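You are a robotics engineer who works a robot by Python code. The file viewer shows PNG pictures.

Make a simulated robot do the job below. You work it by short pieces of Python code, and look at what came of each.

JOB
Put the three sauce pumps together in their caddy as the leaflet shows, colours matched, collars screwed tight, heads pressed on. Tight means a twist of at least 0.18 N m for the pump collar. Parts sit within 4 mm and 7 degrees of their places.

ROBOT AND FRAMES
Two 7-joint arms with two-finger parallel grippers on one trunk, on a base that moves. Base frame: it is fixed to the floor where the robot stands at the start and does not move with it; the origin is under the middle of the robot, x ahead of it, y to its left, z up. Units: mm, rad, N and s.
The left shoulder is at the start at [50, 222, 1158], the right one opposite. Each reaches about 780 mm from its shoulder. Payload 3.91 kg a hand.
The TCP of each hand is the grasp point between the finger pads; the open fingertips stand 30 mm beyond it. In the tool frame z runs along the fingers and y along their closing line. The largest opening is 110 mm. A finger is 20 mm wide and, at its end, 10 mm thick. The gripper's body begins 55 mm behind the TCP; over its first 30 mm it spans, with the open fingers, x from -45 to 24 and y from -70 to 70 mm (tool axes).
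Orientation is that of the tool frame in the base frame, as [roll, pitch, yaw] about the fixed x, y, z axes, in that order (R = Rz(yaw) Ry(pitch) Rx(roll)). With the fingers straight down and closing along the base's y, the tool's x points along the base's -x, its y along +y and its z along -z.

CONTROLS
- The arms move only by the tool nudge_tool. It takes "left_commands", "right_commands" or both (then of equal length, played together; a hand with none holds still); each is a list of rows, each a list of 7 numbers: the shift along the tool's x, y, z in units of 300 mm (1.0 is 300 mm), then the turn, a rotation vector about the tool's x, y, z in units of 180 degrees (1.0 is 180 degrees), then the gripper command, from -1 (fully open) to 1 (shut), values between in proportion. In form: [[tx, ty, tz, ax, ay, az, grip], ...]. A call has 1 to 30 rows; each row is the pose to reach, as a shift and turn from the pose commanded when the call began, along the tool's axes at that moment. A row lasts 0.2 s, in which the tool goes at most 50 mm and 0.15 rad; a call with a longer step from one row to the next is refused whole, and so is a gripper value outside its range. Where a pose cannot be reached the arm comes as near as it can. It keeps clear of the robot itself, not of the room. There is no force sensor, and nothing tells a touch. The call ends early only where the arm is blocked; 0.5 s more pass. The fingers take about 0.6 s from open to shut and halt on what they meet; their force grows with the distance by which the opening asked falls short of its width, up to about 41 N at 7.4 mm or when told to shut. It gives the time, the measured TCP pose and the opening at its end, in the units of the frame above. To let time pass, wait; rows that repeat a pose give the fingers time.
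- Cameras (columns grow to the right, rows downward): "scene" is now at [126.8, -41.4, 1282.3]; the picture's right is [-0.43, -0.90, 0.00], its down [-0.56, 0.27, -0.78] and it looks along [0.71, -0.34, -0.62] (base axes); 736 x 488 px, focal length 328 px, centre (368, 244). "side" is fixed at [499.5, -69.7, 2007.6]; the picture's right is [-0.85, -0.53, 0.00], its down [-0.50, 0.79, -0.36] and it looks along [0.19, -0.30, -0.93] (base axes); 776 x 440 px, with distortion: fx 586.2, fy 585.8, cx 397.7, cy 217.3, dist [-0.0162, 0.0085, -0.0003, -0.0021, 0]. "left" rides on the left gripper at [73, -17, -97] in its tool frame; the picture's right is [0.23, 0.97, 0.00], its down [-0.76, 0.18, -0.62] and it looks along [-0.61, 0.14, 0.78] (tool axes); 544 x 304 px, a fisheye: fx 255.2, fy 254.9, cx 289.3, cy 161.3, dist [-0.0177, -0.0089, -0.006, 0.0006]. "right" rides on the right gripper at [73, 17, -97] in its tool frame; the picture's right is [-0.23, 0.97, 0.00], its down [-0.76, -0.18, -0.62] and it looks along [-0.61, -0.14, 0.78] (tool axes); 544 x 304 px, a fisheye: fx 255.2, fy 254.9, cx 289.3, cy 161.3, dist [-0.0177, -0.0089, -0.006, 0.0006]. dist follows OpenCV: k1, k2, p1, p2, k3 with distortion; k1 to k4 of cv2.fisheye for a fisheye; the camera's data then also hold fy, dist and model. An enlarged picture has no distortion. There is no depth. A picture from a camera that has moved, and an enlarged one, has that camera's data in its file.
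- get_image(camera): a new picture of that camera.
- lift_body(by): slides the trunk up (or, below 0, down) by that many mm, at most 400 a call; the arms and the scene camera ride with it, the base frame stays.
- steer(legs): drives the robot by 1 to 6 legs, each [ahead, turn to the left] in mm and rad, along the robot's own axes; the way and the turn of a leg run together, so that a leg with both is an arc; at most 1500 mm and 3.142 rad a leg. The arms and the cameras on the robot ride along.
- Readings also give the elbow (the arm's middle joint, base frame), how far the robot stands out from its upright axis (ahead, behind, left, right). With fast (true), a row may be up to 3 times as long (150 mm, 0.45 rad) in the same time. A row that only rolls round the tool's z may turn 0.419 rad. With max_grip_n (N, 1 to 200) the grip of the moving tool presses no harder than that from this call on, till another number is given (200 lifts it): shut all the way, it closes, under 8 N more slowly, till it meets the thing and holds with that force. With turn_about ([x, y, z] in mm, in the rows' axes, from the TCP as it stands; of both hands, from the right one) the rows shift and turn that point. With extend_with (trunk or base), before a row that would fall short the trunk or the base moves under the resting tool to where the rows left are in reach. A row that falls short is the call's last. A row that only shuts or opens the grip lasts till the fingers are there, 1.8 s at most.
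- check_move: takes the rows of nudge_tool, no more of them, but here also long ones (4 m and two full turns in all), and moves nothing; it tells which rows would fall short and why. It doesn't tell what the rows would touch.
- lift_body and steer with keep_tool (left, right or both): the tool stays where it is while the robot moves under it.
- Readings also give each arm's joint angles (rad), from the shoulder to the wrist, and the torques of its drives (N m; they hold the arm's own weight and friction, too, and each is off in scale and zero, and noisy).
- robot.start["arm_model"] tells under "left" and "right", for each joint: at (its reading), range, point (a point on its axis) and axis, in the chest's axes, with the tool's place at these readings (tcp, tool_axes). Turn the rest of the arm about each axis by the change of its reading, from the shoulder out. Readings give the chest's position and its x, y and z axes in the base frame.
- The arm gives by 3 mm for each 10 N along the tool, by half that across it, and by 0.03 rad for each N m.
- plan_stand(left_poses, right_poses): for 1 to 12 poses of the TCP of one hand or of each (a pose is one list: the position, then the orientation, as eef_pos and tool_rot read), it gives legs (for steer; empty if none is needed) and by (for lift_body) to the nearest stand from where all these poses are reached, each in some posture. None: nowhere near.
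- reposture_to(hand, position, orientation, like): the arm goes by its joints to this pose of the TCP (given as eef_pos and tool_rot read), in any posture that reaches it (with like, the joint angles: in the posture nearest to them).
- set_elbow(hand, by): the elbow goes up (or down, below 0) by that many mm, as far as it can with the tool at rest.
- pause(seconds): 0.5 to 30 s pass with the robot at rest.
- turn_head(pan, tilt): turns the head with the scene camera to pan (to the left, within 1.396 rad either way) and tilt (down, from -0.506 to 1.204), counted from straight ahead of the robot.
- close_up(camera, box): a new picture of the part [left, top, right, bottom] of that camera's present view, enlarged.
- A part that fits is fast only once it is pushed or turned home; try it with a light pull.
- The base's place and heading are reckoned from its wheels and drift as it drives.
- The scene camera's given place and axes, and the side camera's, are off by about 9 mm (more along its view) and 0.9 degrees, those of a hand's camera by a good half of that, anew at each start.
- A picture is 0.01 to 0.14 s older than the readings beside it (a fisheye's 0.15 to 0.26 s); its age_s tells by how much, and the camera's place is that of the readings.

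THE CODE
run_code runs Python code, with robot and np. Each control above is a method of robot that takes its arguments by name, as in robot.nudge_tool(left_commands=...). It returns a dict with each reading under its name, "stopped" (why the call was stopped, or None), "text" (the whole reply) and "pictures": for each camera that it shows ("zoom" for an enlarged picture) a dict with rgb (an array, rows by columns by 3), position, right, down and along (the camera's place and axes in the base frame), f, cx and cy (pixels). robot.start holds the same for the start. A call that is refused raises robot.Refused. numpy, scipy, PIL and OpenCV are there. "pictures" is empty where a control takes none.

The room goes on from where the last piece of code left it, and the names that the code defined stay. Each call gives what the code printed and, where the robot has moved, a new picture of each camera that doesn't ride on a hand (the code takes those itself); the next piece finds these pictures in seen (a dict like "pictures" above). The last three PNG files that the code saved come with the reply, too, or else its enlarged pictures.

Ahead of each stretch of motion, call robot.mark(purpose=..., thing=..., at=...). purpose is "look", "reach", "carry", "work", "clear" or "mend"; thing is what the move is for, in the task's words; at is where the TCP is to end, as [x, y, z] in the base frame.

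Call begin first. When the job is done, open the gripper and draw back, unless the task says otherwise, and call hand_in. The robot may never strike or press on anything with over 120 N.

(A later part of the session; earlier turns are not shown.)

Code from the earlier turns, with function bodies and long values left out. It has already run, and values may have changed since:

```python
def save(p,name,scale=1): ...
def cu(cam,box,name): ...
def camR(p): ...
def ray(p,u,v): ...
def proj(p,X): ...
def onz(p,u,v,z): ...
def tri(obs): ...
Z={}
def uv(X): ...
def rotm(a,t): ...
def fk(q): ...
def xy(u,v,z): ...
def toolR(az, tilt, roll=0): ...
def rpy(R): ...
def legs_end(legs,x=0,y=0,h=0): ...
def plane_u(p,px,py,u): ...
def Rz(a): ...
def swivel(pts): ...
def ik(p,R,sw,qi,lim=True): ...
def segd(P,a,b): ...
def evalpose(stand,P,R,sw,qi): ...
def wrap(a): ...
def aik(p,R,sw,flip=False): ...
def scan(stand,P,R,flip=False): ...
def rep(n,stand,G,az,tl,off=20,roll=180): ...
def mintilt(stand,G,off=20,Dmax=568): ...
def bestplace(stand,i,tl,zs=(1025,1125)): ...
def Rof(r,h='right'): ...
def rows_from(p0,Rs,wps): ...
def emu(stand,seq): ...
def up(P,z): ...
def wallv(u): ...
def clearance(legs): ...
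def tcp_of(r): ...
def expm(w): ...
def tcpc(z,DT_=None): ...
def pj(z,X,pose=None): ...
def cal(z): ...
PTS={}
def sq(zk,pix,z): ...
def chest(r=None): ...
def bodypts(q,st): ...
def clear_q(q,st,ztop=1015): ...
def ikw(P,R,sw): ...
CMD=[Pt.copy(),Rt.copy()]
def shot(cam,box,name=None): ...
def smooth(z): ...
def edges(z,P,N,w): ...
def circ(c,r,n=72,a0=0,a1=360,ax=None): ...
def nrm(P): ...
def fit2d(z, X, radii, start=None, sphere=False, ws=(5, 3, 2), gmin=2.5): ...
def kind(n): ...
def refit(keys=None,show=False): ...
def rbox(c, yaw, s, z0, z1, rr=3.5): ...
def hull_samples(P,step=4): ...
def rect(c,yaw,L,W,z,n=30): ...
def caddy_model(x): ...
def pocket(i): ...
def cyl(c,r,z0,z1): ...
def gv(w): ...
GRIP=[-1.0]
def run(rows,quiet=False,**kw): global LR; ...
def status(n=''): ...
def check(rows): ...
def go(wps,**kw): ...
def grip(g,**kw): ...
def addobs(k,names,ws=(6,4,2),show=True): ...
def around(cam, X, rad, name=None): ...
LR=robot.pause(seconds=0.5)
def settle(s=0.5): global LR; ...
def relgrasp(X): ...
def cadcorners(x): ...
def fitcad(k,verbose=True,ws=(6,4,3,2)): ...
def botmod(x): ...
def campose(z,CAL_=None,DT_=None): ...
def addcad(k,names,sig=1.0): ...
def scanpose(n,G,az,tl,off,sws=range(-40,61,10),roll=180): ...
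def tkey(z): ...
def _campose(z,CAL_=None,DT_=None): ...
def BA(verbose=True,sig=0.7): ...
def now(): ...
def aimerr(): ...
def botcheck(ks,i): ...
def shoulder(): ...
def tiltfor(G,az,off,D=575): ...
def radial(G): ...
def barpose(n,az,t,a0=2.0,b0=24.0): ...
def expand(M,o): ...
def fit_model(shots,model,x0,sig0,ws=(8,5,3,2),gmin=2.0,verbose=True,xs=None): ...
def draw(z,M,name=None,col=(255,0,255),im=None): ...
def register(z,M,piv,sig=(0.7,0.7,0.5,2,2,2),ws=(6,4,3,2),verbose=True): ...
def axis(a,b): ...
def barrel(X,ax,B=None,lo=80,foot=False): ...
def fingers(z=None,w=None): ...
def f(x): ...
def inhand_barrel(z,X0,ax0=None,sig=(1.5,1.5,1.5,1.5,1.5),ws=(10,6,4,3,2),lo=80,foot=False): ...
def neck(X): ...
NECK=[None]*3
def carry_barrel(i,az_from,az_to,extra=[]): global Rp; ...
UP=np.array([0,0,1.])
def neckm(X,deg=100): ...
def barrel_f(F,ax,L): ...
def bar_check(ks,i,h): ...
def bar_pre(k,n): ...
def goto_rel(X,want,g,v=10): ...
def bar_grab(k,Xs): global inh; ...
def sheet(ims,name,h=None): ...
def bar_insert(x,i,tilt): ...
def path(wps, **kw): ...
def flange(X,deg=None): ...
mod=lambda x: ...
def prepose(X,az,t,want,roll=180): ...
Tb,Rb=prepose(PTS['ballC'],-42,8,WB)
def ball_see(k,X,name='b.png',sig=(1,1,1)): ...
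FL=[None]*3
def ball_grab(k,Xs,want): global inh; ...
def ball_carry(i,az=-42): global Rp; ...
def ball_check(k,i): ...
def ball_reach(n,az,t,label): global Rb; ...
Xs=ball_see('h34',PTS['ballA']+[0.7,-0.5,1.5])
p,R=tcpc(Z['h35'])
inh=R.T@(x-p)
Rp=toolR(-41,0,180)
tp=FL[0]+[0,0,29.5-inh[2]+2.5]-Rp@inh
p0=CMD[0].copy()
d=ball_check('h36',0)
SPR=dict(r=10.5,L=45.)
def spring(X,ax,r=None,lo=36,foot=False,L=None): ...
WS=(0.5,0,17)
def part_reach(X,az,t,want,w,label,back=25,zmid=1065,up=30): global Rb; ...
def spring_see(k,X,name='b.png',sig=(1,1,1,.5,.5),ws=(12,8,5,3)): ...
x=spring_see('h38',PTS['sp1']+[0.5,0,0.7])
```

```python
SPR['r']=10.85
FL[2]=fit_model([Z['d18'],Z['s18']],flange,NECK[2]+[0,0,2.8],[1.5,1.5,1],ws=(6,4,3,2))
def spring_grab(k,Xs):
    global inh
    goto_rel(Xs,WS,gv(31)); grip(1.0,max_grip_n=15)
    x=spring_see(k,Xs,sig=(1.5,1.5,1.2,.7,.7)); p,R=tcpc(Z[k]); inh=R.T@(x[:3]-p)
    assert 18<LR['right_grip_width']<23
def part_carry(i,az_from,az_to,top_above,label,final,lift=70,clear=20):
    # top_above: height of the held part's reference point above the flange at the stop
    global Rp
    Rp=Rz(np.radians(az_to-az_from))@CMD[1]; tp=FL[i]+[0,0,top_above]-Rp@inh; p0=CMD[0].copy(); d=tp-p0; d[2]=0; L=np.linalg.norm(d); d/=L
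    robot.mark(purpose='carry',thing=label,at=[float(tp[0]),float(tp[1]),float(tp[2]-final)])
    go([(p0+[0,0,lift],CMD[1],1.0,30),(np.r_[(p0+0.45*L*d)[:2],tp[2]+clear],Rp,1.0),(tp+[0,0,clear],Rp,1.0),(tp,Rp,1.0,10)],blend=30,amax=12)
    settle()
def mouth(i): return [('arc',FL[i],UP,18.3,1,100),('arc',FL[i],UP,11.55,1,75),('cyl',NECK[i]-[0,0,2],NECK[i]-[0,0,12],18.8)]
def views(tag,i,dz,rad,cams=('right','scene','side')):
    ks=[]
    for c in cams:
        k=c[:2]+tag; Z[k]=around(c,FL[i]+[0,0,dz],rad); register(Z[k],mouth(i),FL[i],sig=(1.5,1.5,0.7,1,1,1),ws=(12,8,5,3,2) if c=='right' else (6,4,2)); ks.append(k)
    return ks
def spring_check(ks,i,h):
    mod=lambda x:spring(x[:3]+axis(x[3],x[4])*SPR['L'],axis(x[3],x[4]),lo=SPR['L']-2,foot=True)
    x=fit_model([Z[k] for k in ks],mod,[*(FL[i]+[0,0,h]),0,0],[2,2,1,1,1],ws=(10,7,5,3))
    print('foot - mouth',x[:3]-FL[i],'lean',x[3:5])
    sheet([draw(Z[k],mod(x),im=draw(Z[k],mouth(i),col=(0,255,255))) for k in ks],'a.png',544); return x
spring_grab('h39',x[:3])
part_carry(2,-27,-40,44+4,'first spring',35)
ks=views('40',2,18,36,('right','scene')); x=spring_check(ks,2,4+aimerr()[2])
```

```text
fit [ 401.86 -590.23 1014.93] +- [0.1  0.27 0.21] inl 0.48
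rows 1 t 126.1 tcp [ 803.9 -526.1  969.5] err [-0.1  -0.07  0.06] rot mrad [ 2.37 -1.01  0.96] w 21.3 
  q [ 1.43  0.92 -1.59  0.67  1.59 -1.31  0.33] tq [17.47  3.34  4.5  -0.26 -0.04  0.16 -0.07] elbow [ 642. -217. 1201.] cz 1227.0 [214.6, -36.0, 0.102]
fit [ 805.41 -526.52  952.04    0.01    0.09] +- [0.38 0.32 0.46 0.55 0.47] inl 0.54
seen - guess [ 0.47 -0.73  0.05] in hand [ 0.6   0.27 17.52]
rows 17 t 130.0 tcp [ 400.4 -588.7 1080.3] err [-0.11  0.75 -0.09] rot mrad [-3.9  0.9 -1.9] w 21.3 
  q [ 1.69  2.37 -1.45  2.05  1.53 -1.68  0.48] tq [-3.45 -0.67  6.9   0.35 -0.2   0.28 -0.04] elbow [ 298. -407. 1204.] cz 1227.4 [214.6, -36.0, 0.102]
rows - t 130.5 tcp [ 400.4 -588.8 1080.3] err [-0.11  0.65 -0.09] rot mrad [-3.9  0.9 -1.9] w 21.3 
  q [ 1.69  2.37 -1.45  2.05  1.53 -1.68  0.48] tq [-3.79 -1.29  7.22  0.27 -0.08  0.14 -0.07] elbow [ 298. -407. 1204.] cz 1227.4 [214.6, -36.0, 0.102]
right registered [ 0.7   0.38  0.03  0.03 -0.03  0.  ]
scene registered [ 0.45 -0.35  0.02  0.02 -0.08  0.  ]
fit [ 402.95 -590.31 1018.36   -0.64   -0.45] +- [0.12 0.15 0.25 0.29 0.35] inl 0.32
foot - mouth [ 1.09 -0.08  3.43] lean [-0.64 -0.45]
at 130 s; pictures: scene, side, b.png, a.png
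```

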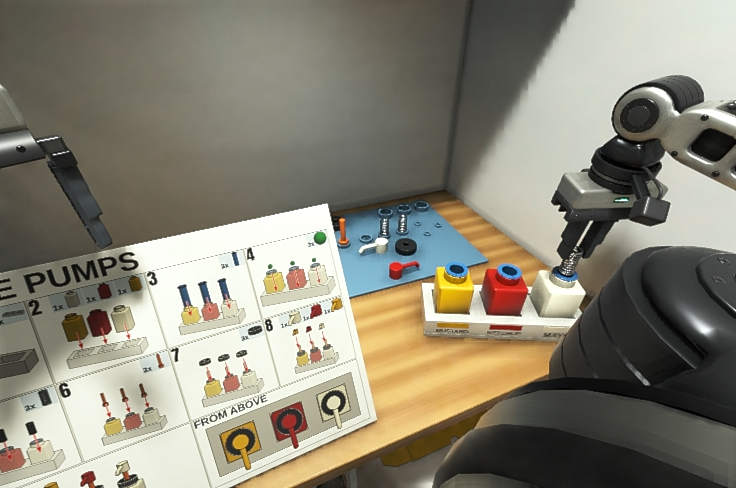

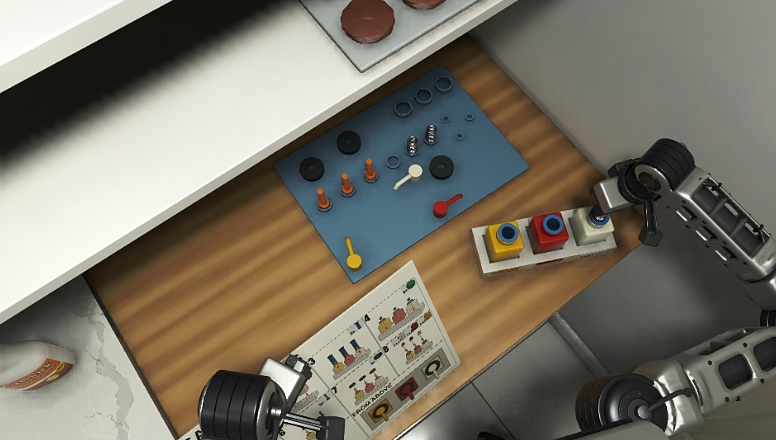

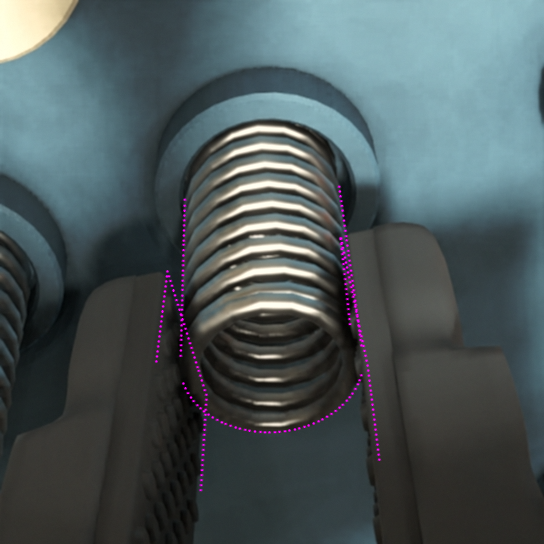

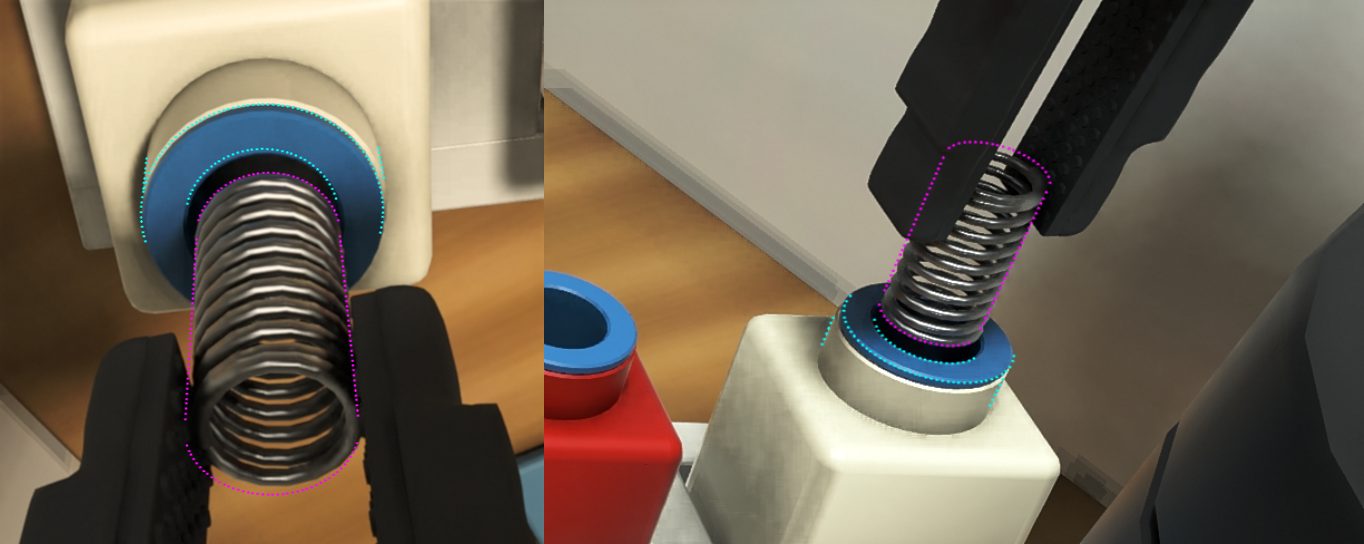

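```python
ks=ks+views('40',2,10,36,('side',))
mod=lambda x:spring(x[:3]+axis(x[3],x[4])*x[5],axis(x[3],x[4]),lo=40,foot=True,L=x[5])
x=fit_model([Z[k] for k in ks],mod,[*(FL[2]+[0.5,0,3.8]),0,0,43],[2,2,1,.7,.7,1.5],ws=(7,5,3))
p,R=now(); print('foot - mouth',x[:3]-FL[2],'top',x[:3]+axis(x[3],x[4])*x[5]-FL[2],'top by hand',p+R@inh+Z['ri40']['corr'][:3]-FL[2])
sheet([draw(Z[k],mod(x),im=draw(Z[k],mouth(2),col=(0,255,255))) for k in ks[::2]],'a.png',544)
```

```text
side registered [ 0.25 -0.12  0.05  0.   -0.02  0.  ]
fit [ 402.38 -589.68 1019.99    0.19    0.2    42.59] +- [0.11 0.15 0.24 0.29 0.39 0.27] inl 0.33
foot - mouth [0.52 0.55 5.06] top [ 0.66  0.7  47.65] top by hand [ 0.58  0.96 47.93]
at 130 s; pictures: a.png
```

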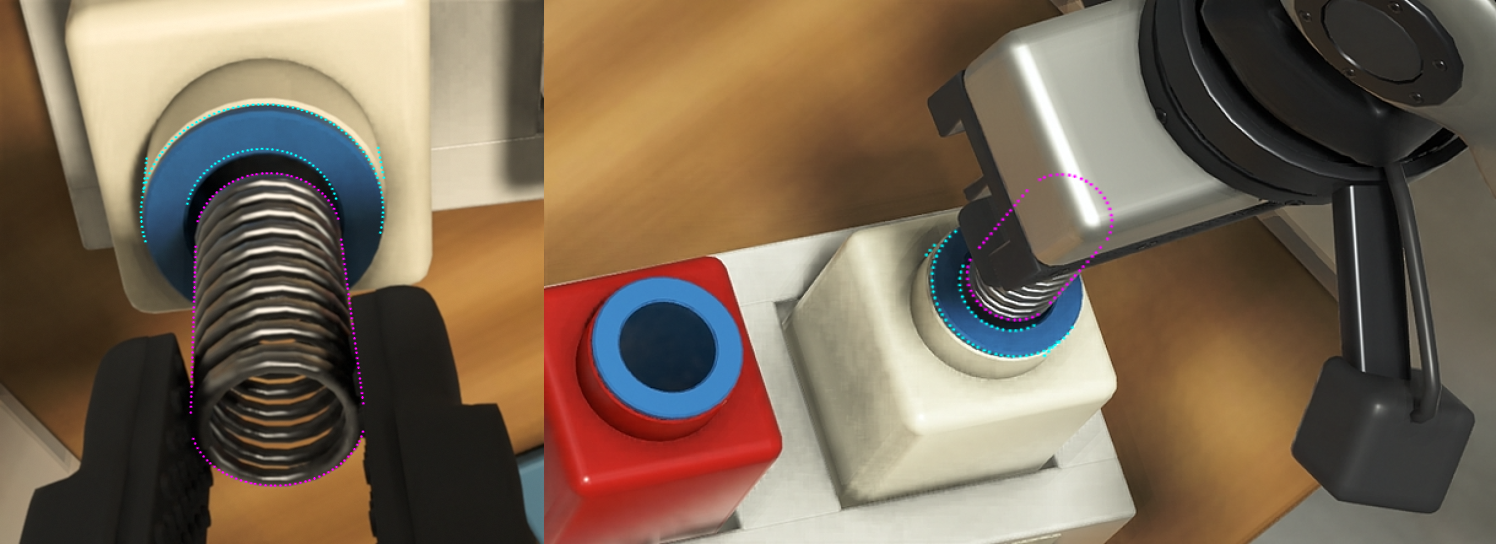

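```python
SPR['L']=42.7
def feed(f,depth,top=None,v=16):
    # f: foot - mouth; depth: total way down
    p0=CMD[0].copy(); top=f if top is None else top
    go([(p0+[-f[0],-f[1],-(f[2]-2.0)],CMD[1],1.0,4),(p0+[-f[0],-f[1],-f[2]-3],CMD[1],1.0,4),(p0+[-top[0],-top[1],-depth],CMD[1],1.0,v)],amax=7,blend=1.5)
f=x[:3]-FL[2]
feed(f,f[2]+SPR['L']-(29.5-inh[2]+1.2)-1.8)
Z['h41']=around('right',FL[2]+[0,0,5],32); Z['s41']=around('scene',FL[2]+[0,0,10],36); sheet([Z['h41']['rgb'],Z['s41']['rgb']],'a.png',400)
```

```text
rows 6 t 131.9 tcp [ 399.9 -590.5 1047.1] err [-0.08 -0.5  -0.51] rot mrad [-3.9  0.9 -1.9] w 21.3 
  q [ 1.7   2.38 -1.57  2.06  1.47 -1.59  0.47] tq [-3.43 -0.36  7.17  1.04 -0.09  0.19 -0.04] elbow [ 293. -409. 1197.] cz 1226.1 [214.6, -36.0, 0.102]
at 132 s; pictures: scene, side, a.png
```

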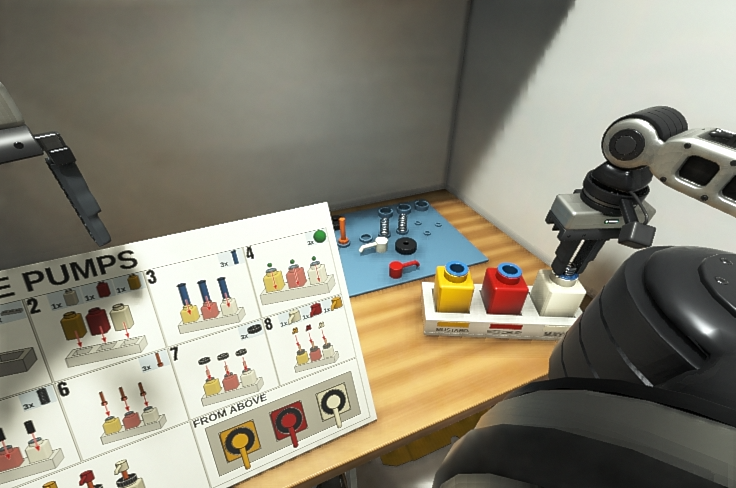

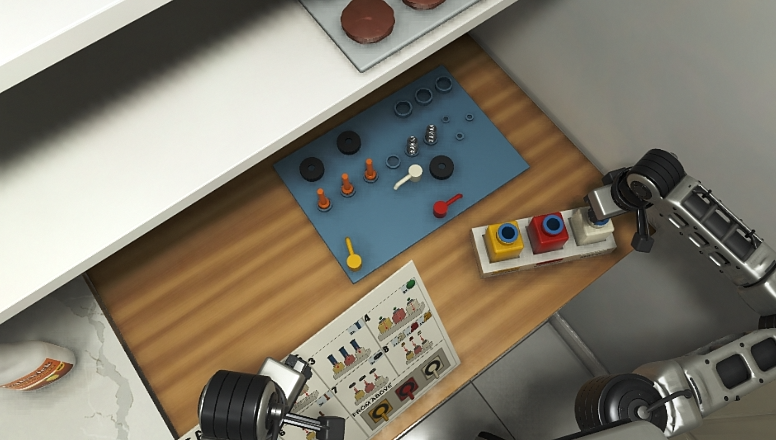

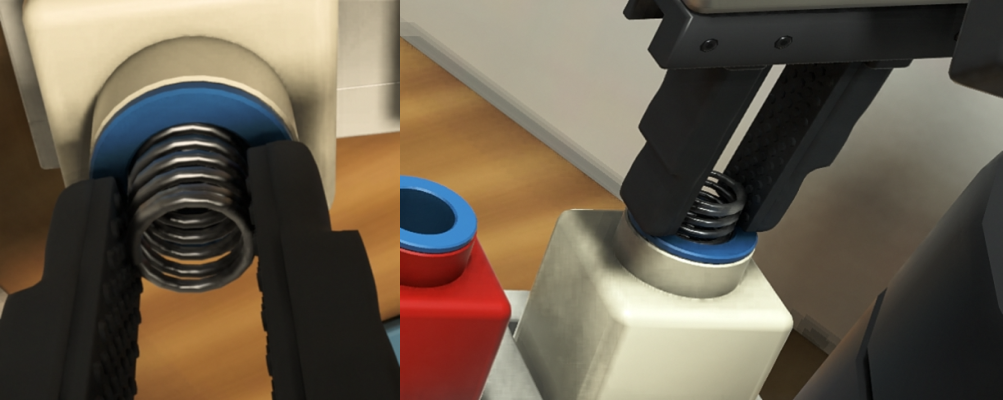

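```python
robot.mark(purpose='clear',thing='first spring',at=[float(a) for a in CMD[0]+[0,0,30]])
grip(gv(31),quiet=True)
Z['h42']=around('right',FL[2],35,'c.png')
part_reach(PTS['sp2'],-30,8,WS,31,'second spring',back=22)
x=spring_see('h43',PTS['sp2']+[0.5,0,0.7]); assert np.linalg.norm(x[:3]-PTS['sp2'])<3.5
spring_grab('h44',x[:3])
part_carry(1,-30,-35,SPR['L']+4.5,'second spring',35)
ks=views('45',1,18,36); x=spring_check(ks,1,4.5+aimerr()[2])
```

```text
rows 15 t 135.9 tcp [ 781.7 -565.6  989.3] err [ 0.66  1.24 -0.42] rot mrad [-0.18 -1.48  0.09] w 31.1 
  q [ 1.47  1.02 -1.59  0.72  1.57 -1.32  0.33] tq [16.73  3.42  4.85  0.25 -0.18  0.27 -0.03] elbow [ 631. -247. 1209.] cz 1227.7 [214.6, -36.0, 0.102]
rows - t 136.4 tcp [ 781.8 -565.7  989.6] err [ 0.76  1.14 -0.12] rot mrad [ 0.82  0.25 -0.91] w 31.1 
  q [ 1.47  1.02 -1.59  0.73  1.57 -1.32  0.33] tq [16.52  3.47  4.9   0.05 -0.06  0.18 -0.07] elbow [ 631. -247. 1209.] cz 1227.7 [214.6, -36.0, 0.102]
fit [ 787.16 -569.49  951.64   -0.06    0.02] +- [0.3  0.25 0.43 0.4  0.35] inl 0.63
seen - guess [ 1.35 -0.18 -0.08] in hand [-1.22 -0.62 38.5 ]
rows 1 t 139.0 tcp [ 785.2 -569.   969.1] err [0.42 0.71 0.43] rot mrad [ 1.68 -0.25 -0.77] w 21.2 
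  q [ 1.42  0.97 -1.58  0.63  1.59 -1.28  0.28] tq [16.54  3.72  4.33 -0.23 -0.05  0.21 -0.07] elbow [ 636. -234. 1199.] cz 1227.7 [214.6, -36.0, 0.102]
fit [ 786.92 -569.86  952.11    0.09   -0.01] +- [0.39 0.35 0.47 0.53 0.49] inl 0.50
seen - guess [-0.24 -0.37  0.47] in hand [ 0.45  0.09 17.09]
rows 15 t 142.4 tcp [ 464.7 -529.4 1079. ] err [ 0.65  0.83 -0.11] rot mrad [ 1.41  1.   -0.65] w 21.2 
  q [ 1.73  2.18 -1.51  2.17  1.52 -1.68  0.69] tq [-1.06 -0.66  6.88  0.42 -0.12  0.19 -0.1 ] elbow [ 355. -413. 1207.] cz 1229.3 [214.6, -36.0, 0.102]
rows - t 142.9 tcp [ 464.7 -529.4 1079.1] err [ 0.65  0.83 -0.01] rot mrad [ 1.41  1.   -0.65] w 21.2 
  q [ 1.73  2.18 -1.51  2.17  1.52 -1.68  0.69] tq [-0.44 -1.27  6.88  0.12 -0.12  0.15 -0.07] elbow [ 355. -413. 1207.] cz 1229.3 [214.6, -36.0, 0.102]
right registered [-0.49 -0.24 -0.17 -0.01 -0.01 -0.  ]
scene registered [ 0.33 -0.43  0.05 -0.    0.03 -0.  ]
side registered [ 0.05 -0.35  0.02  0.    0.01 -0.  ]
fit [ 465.81 -530.66 1018.94    0.54   -0.29] +- [0.1  0.12 0.18 0.25 0.3 ] inl 0.39
foot - mouth [0.12 0.6  4.02] lean [ 0.54 -0.29]
at 143 s; pictures: scene, side, c.png, b.png, a.png
```

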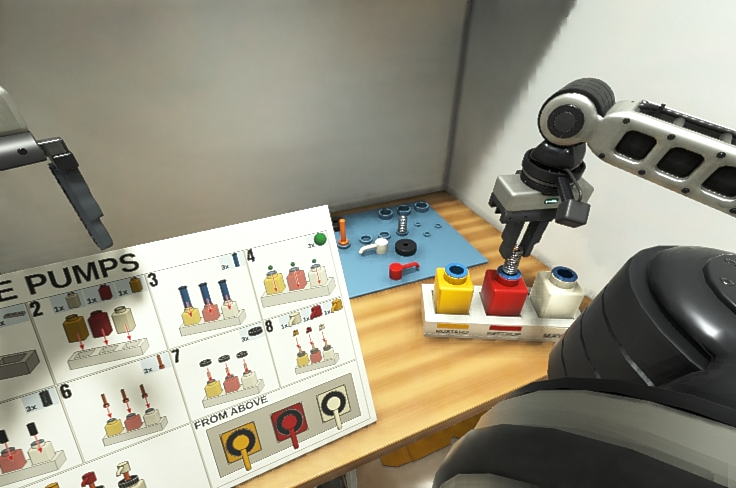

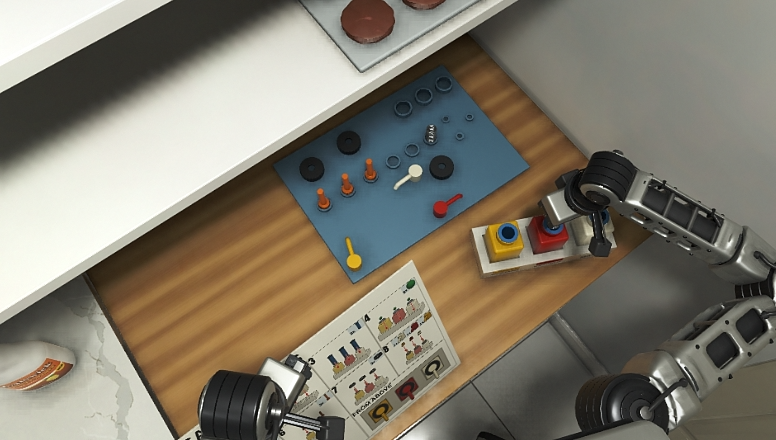

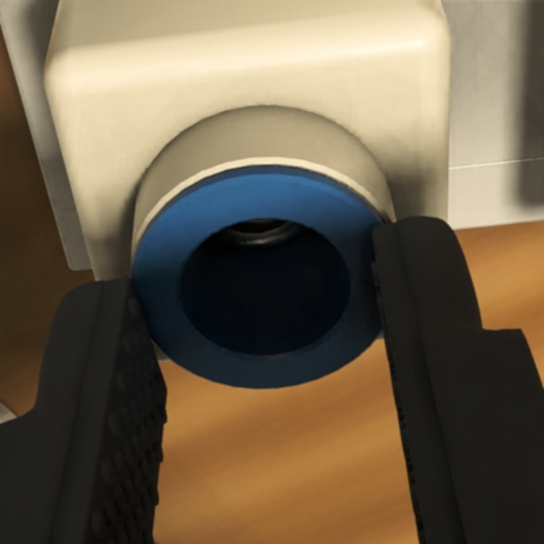

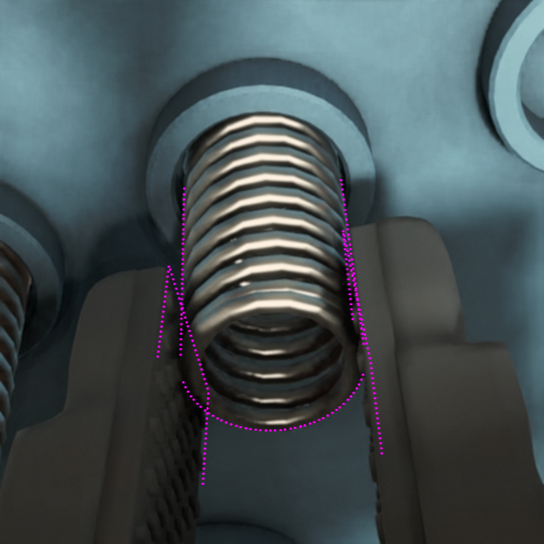

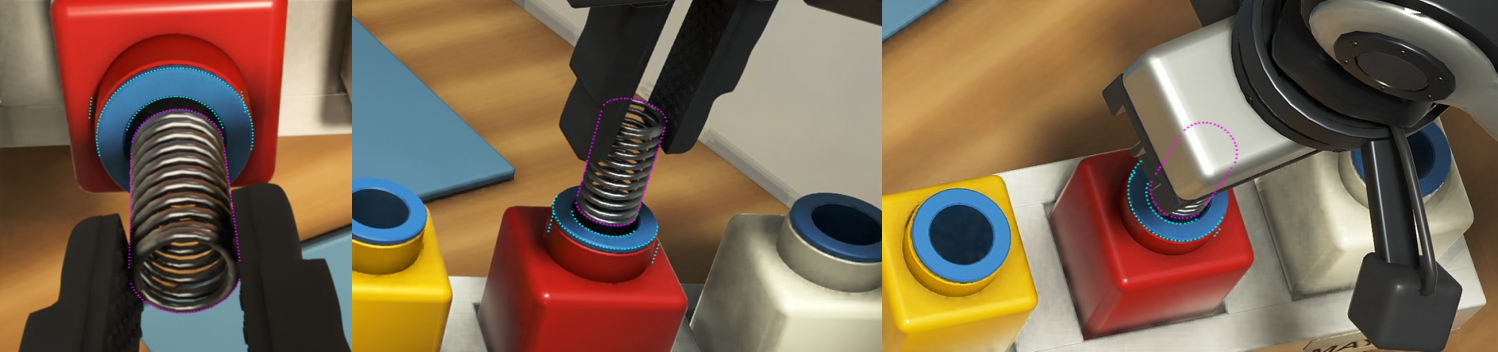

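```python
f=x[:3]-FL[1]
feed(f,f[2]+SPR['L']-(29.5-inh[2]+1.3)-1.8)
Z['h46']=around('right',FL[1]+[0,0,5],32); Z['d46']=around('side',FL[2],36); sheet([Z['h46']['rgb'],Z['d46']['rgb']],'a.png',440)
```

```text
rows 6 t 144.4 tcp [ 463.7 -529.4 1046.4] err [-0.23  1.43 -1.49] rot mrad [ 1.41  1.   -0.65] w 21.2 
  q [ 1.7   2.2  -1.61  2.18  1.46 -1.56  0.69] tq [-1.3  -0.26  6.94  0.92 -0.16  0.21 -0.1 ] elbow [ 349. -414. 1204.] cz 1229.3 [214.6, -36.0, 0.102]
at 144 s; pictures: scene, side, a.png
```

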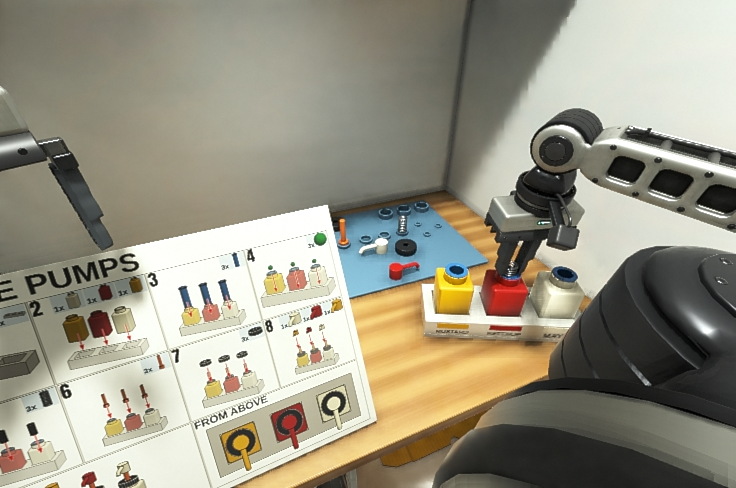

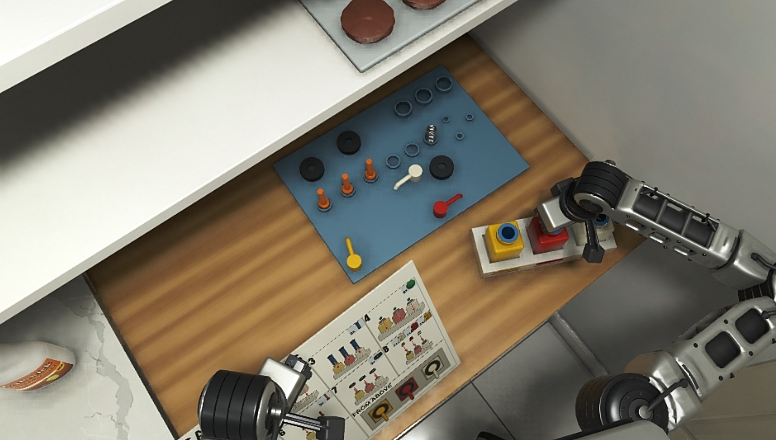

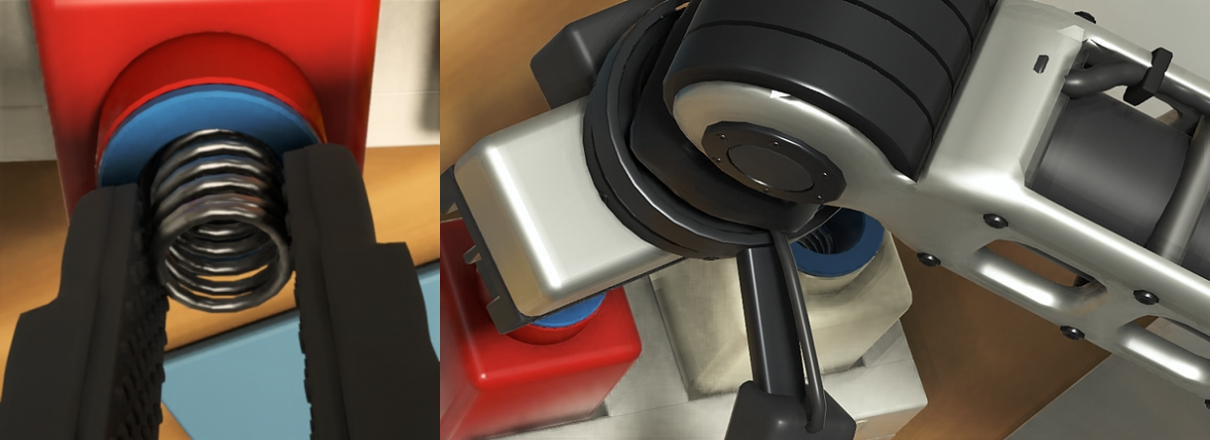

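```python
robot.mark(purpose='clear',thing='second spring',at=[float(a) for a in CMD[0]+[0,0,30]])
grip(gv(31),quiet=True)
Z['h47']=around('right',FL[1],35)
part_reach(PTS['sp3'],-34,10,WS,31,'third spring',back=22)
x=spring_see('h48',PTS['sp3']+[1,0,0.7]); assert np.linalg.norm(x[:3]-PTS['sp3'])<3.5
spring_grab('h49',x[:3])
part_carry(0,-34,-25,SPR['L']+4.5,'third spring',35)
ks=views('50',0,18,36); x=spring_check(ks,0,4.5+aimerr()[2])
Z['d50']=around('side',FL[1]*.5+FL[2]*.5,45,'b.png')
```

```text
rows 13 t 148.1 tcp [ 762.1 -610.9  988.3] err [ 0.29  0.04 -0.82] rot mrad [-0.96  4.91 -1.8 ] w 31.1 
  q [ 1.45  1.08 -1.59  0.67  1.58 -1.28  0.3 ] tq [14.58  2.77  4.93 -0.5   0.04  0.32 -0.1 ] elbow [ 624. -260. 1210.] cz 1229.4 [214.6, -36.0, 0.102]
rows - t 148.6 tcp [ 762.1 -610.8  988.1] err [ 0.29  0.14 -1.02] rot mrad [-0.96  4.91 -1.8 ] w 31.1 
  q [ 1.45  1.08 -1.59  0.68  1.58 -1.28  0.3 ] tq [15.3   3.91  4.59 -0.03 -0.07  0.22 -0.05] elbow [ 625. -263. 1207.] cz 1229.4 [214.6, -36.0, 0.102]
fit [ 767.8  -615.09  952.1     0.08    0.08] +- [0.29 0.29 0.41 0.38 0.38] inl 0.71
seen - guess [-0.21 -0.63  0.77] in hand [-0.9  -0.23 36.69]
rows 1 t 151.1 tcp [ 765.6 -613.4  969.2] err [ 0.04  0.43 -0.75] rot mrad [-2.07  3.25 -1.8 ] w 20.7 
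  q [ 1.4   1.02 -1.57  0.57  1.6  -1.25  0.25] tq [15.46  3.85  3.98 -0.44 -0.08  0.23 -0.07] elbow [ 628. -248. 1202.] cz 1229.4 [214.6, -36.0, 0.102]
fit [ 767.18 -614.41  951.7     0.2     0.08] +- [0.34 0.33 0.4  0.51 0.49] inl 0.64
seen - guess [-0.62  0.68 -0.4 ] in hand [ 1.17  0.11 17.56]
rows 14 t 154.3 tcp [ 522.8 -473.  1079.8] err [-1.73 -0.35 -0.1 ] rot mrad [-0.77  2.05 -4.54] w 20.6 
  q [ 1.76  1.96 -1.55  2.22  1.5  -1.65  0.8 ] tq [ 1.88 -1.07  6.35  0.38 -0.27  0.29 -0.03] elbow [ 423. -410. 1209.] cz 1227.0 [214.6, -36.0, 0.102]
rows - t 154.8 tcp [ 522.6 -472.8 1079.7] err [-1.93 -0.15 -0.2 ] rot mrad [-0.77  2.05 -4.54] w 20.6 
  q [ 1.76  1.96 -1.55  2.23  1.5  -1.65  0.8 ] tq [ 2.62 -1.6   6.79 -0.07 -0.14  0.18 -0.07] elbow [ 423. -410. 1209.] cz 1227.0 [214.6, -36.0, 0.102]
right registered [ 1.04  0.76 -0.51 -0.08  0.02 -0.  ]
scene registered [ 0.26 -0.51 -0.03 -0.01  0.03 -0.  ]
side registered [-0.11 -0.31  0.05  0.01 -0.02  0.  ]
fit [ 525.34 -472.76 1019.01    0.09   -0.01] +- [0.12 0.11 0.21 0.3  0.32] inl 0.37
foot - mouth [-0.96  0.58  3.8 ] lean [ 0.09 -0.01]
at 155 s; pictures: scene, side, a.png, b.png
```

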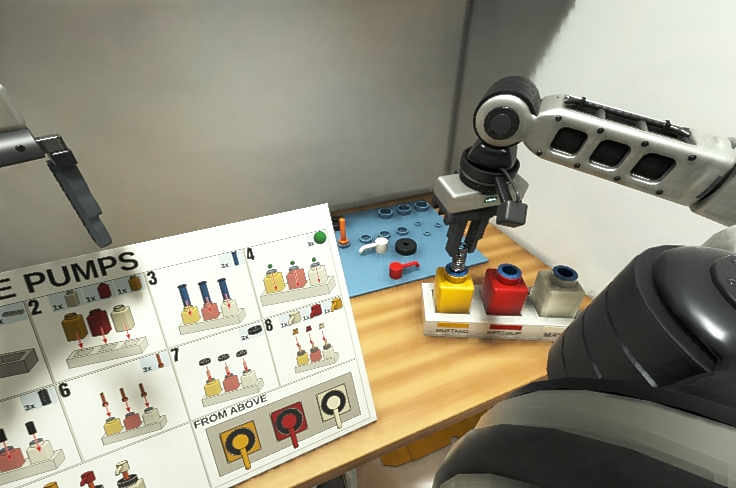

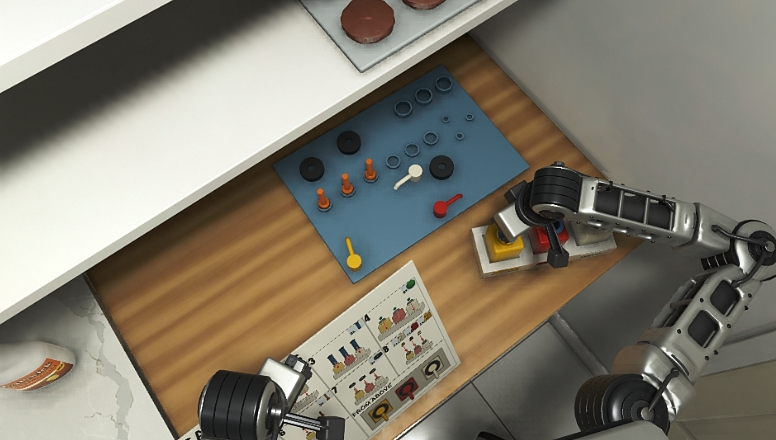

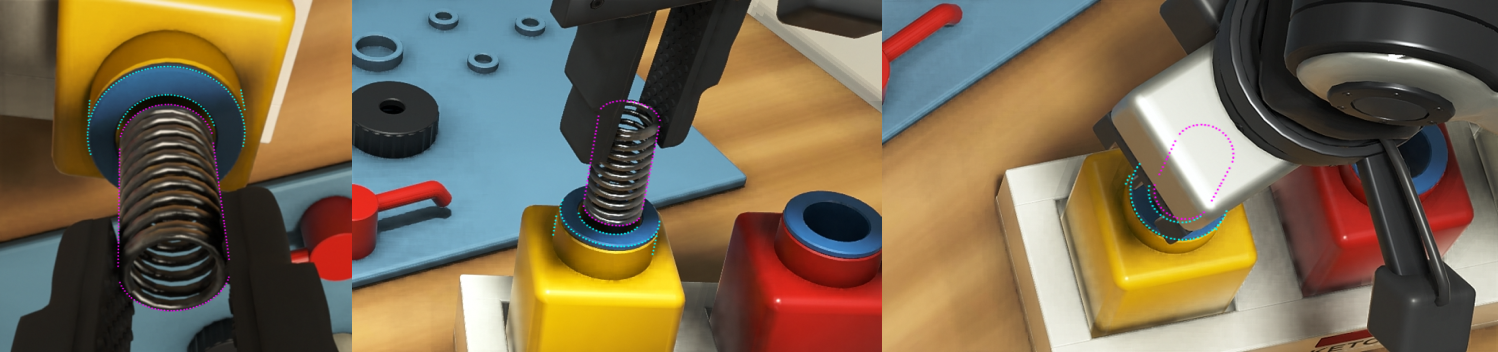

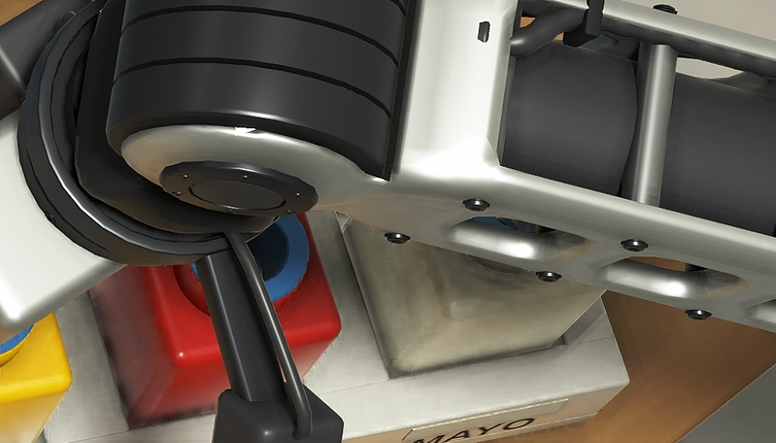

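```python
f=x[:3]-FL[0]; f[:2]*=0.8
feed(f,f[2]+SPR['L']-(29.5-inh[2]+1.5)-2.0)
Z['h51']=around('right',FL[0]+[0,0,5],32); Z['s51']=around('scene',FL[0]+[0,0,10],36); sheet([Z['h51']['rgb'],Z['s51']['rgb']],'a.png',400)
```

```text
rows 6 t 156.4 tcp [ 525.  -473.3 1049.5] err [-0.3  -0.19  0.67] rot mrad [-0.77  2.05 -2.54] w 20.6 
  q [ 1.76  1.97 -1.68  2.23  1.43 -1.55  0.8 ] tq [ 1.81 -2.32  6.61  0.1  -0.27  0.28 -0.04] elbow [ 420. -411. 1207.] cz 1229.3 [214.6, -36.0, 0.102]
at 156 s; pictures: scene, side, a.png
```

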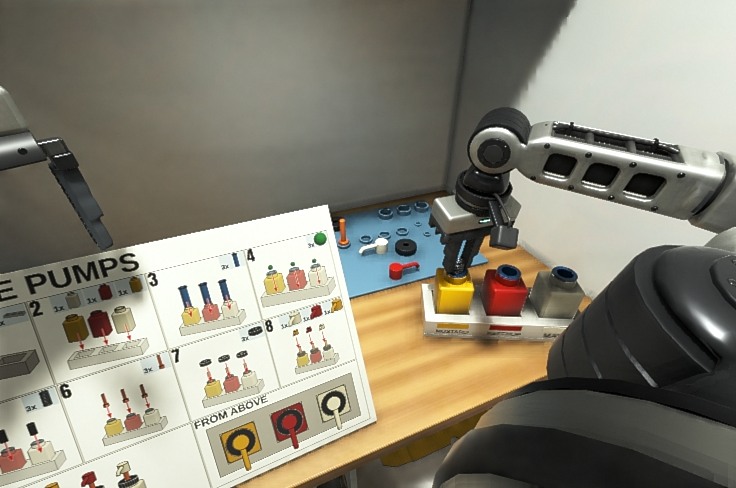

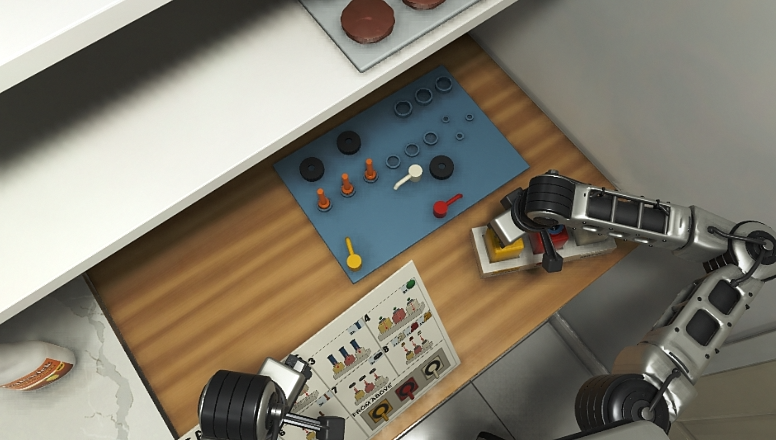

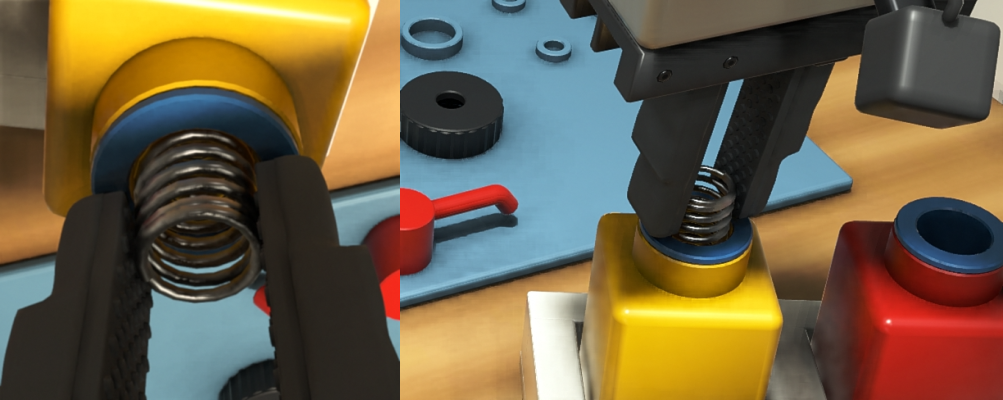

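```python
robot.mark(purpose='clear',thing='third spring',at=[float(a) for a in CMD[0]+[0,0,30]])
grip(gv(31),quiet=True)
Z['h52']=around('right',FL[0],35)
WP=(0,0,9)
part_reach(PTS['pl3'],-22,6,WP,24,'first plunger',back=30,zmid=1075)
PL=dict(rs=6.0,rp=11.0,L=68.5,hp=10.)
def plunger(X,ax,P=None,foot=False,top=True):
    P=P or PL; pt=X-ax*(P['L']-P['hp'])
    M=[('cyl',X-ax*(2 if top else 24),pt+ax*3,P['rs']),('arc',pt,ax,P['rp'],1,120)]
    if top: M.append(('curve',circ(X,P['rs'],ax=ax)))
    if foot: M+=[('arc',X-ax*P['L'],ax,P['rp'],1,75),('cyl',pt-ax*1,X-ax*(P['L']-1),P['rp'])]
    return M
Z['h53']=around('right',PTS['pl3']-[0,0,30],42)
x=fit_model([Z['h53']],lambda x:plunger(x[:3],UP,dict(PL,rp=x[3],hp=x[4])),[*(PTS['pl3']+[.7,0,.7]),11,10],[1,1,1,1,3],ws=(12,8,5,3,2))
draw(Z['h53'],plunger(x[:3],UP,dict(PL,rp=x[3],hp=x[4]))+fingers(),'b.png')
Z['d53']=around('side',FL[0]*.5+FL[1]*.5,60,'c.png')
ims=[]
for k,i in [('h42',2),('h47',1),('h52',0)]:
    register(Z[k],flange(FL[i]),FL[i],sig=(1.5,1.5,1,1,1,1),ws=(12,8,5,3,2))
    im=np.clip(Z[k]['rgb']*1.8,0,255).astype(np.uint8); ims.append(draw(Z[k],[('arc',FL[i]-[0,0,d],UP,10.85,-1,25) for d in (15,20,25,30)],im=im)[150:400,140:400])
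sheet(ims,'a.png',480)
```

```text
rows 12 t 159.7 tcp [ 823.3 -473.1 1014.6] err [ 0.15  0.78 -0.66] rot mrad [0.82 0.45 0.44] w 23.9 
  q [ 1.54  0.85 -1.62  0.73  1.58 -1.41  0.37] tq [18.11  1.28  5.14  0.06 -0.18  0.25 -0.06] elbow [ 649. -200. 1223.] cz 1228.8 [214.6, -36.0, 0.102]
rows - t 160.2 tcp [ 823.1 -473.  1014.7] err [-0.05  0.88 -0.56] rot mrad [ 0.07 -1.41  0.44] w 23.9 
  q [ 1.54  0.85 -1.62  0.74  1.57 -1.41  0.37] tq [19.02  2.19  4.94  0.22 -0.06  0.14 -0.06] elbow [ 649. -200. 1223.] cz 1228.8 [214.6, -36.0, 0.102]
fit [ 828.07 -474.92  976.6    11.1    12.83] +- [0.37 0.23 0.61 0.1  0.39] inl 0.72
right registered [ 0.07  0.81 -0.54 -0.05  0.02  0.  ]
right registered [ 0.88 -0.9   0.28 -0.02 -0.03 -0.  ]
right registered [-0.23  0.27 -0.26 -0.02 -0.01  0.  ]
at 160 s; pictures: scene, side, b.png, c.png, a.png
```

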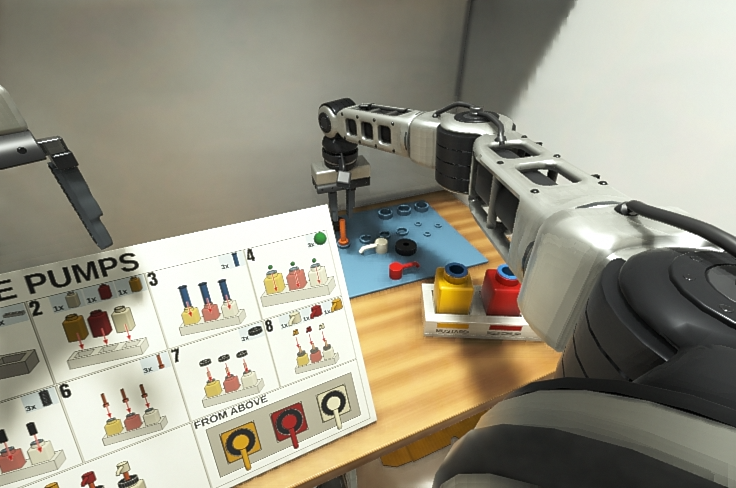

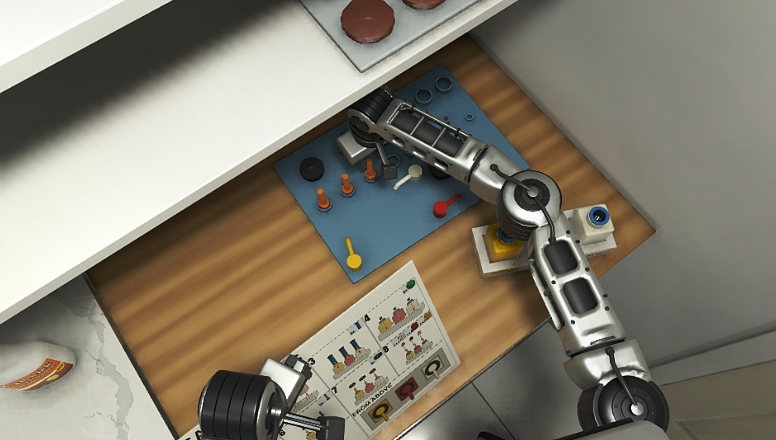

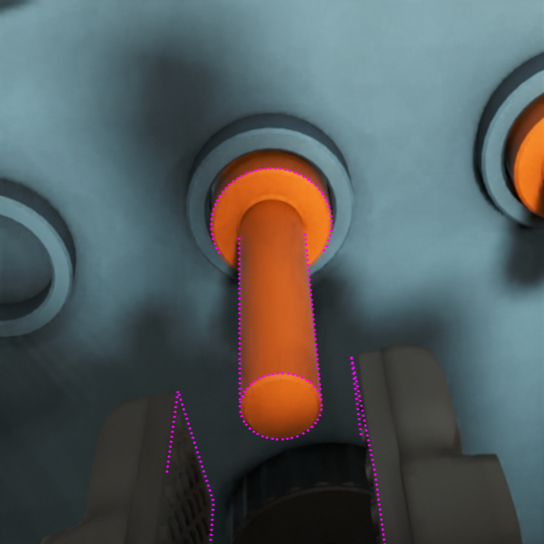

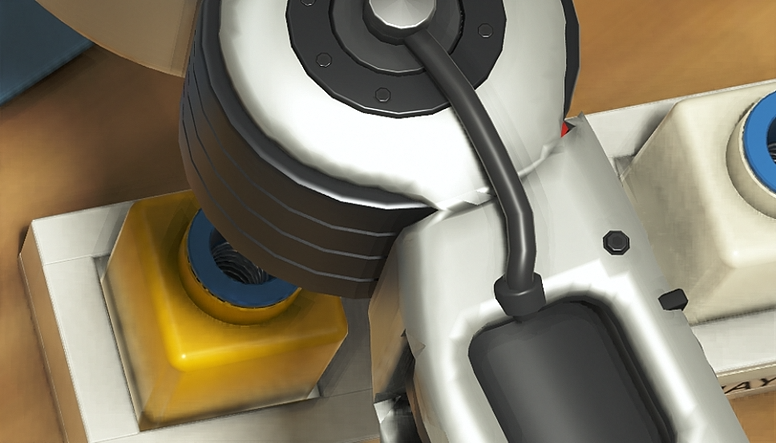

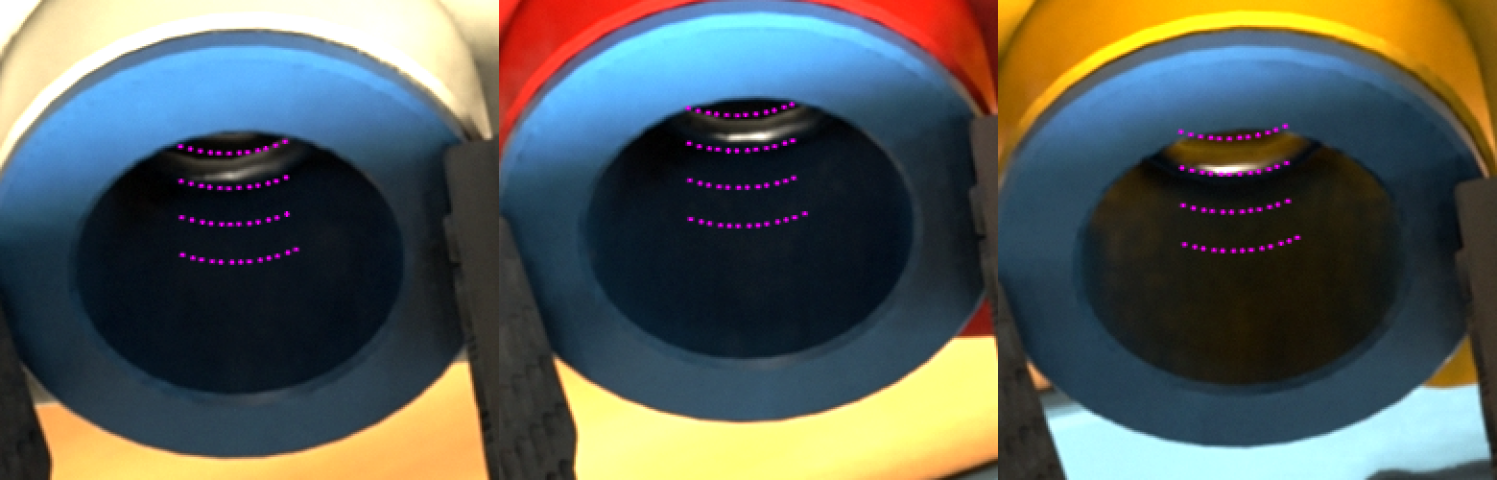

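```python
PL.update(rp=11.1,hp=12.8)
def pl_see(k,X,name='b.png',sig=(1,1,1,.5,.5),ws=(12,8,5,3,2)):
    Z[k]=around('right',X-[0,0,26],42); x=fit_model([Z[k]],lambda x:plunger(x[:3],axis(x[3],x[4])),[*X,0,0],sig,ws=ws); p,R=tcpc(Z[k])
    print('seen - guess',x[:3]-X,'in hand',R.T@(x[:3]-p)); draw(Z[k],plunger(x[:3],axis(x[3],x[4]))+fingers(),name); return x
def pl_grab(k,Xs):
    global inh
    goto_rel(Xs,WP,gv(24),14); grip(1.0,max_grip_n=20)
    x=pl_see(k,Xs,sig=(1.5,1.5,1.2,.7,.7)); p,R=tcpc(Z[k]); inh=R.T@(x[:3]-p)
    assert 9<LR['right_grip_width']<13.5
def pl_check(ks,i,h,sL=0.1):
    mod=lambda x:plunger(x[:3]+axis(x[3],x[4])*x[5],axis(x[3],x[4]),dict(PL,L=x[5],hp=x[5]-(PL['L']-PL['hp'])),foot=True)
    x=fit_model([Z[k] for k in ks],mod,[*(FL[i]+[0,0,h]),0,0,PL['L']],[2,2,1.2,1,1,sL],ws=(10,7,5,3,2))
    p,R=now(); print('foot - mouth',x[:3]-FL[i],'lean',x[3:5],'top',x[:3]+axis(x[3],x[4])*x[5]-FL[i],'top by hand',p+R@inh+Z[ks[0]]['corr'][:3]-FL[i])
    sheet([draw(Z[k],mod(x),im=draw(Z[k],mouth(i),col=(0,255,255))) for k in ks],'a.png',544); return x
pl_grab('h54',x[:3])
part_carry(2,-22,-40,PL['L']+4,'first plunger',28)
ks=views('55',2,26,45); x=pl_check(ks,2,4+aimerr()[2],1.5)
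```

```text
rows 1 t 162.4 tcp [ 826.6 -475.2  985.1] err [-0.64  0.25 -1.  ] rot mrad [ 2.66 -0.3   0.65] w 10.7 
  q [ 1.47  0.81 -1.6   0.64  1.58 -1.36  0.32] tq [18.69  1.99  4.47 -0.28 -0.05  0.17 -0.08] elbow [ 651. -188. 1208.] cz 1228.8 [214.6, -36.0, 0.102]
fit [ 826.64 -475.14  976.67    0.02   -0.32] +- [0.37 0.26 0.5  0.21 0.18] inl 0.59
seen - guess [-1.43 -0.22  0.08] in hand [0.86 0.05 8.38]
rows 18 t 166.4 tcp [ 401.5 -589.3 1095.6] err [-0.31  0.95 -0.26] rot mrad [-0.22  3.74 -1.73] w 10.7 
  q [ 1.56  2.35 -1.36  2.02  1.62 -1.66  0.48] tq [-2.89  1.91  6.81 -0.25 -0.19  0.22 -0.11] elbow [ 303. -409. 1233.] cz 1225.7 [214.6, -36.0, 0.102]
rows - t 166.9 tcp [ 401.3 -589.4 1095.6] err [-0.51  0.85 -0.26] rot mrad [-0.22  3.74 -1.73] w 10.7 
  q [ 1.56  2.35 -1.36  2.02  1.62 -1.66  0.48] tq [-3.47  0.99  7.26 -0.39 -0.07  0.12 -0.06] elbow [ 303. -409. 1233.] cz 1225.7 [214.6, -36.0, 0.102]
right registered [ 1.21  0.69 -0.14  0.01 -0.02  0.  ]
scene registered [ 0.26  0.55 -0.12  0.02 -0.08  0.  ]
side registered [-0.03 -0.48  0.07  0.01 -0.02  0.  ]
fit [ 402.04 -588.48 1018.45    0.17    0.05   68.71] +- [0.06 0.1  0.17 0.1  0.17 0.2 ] inl 0.45
foot - mouth [0.18 1.75 3.52] lean [0.17 0.05] top [ 0.39  1.81 72.23] top by hand [ 0.67  1.54 72.1 ]
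at 167 s; pictures: scene, side, b.png, a.png
```

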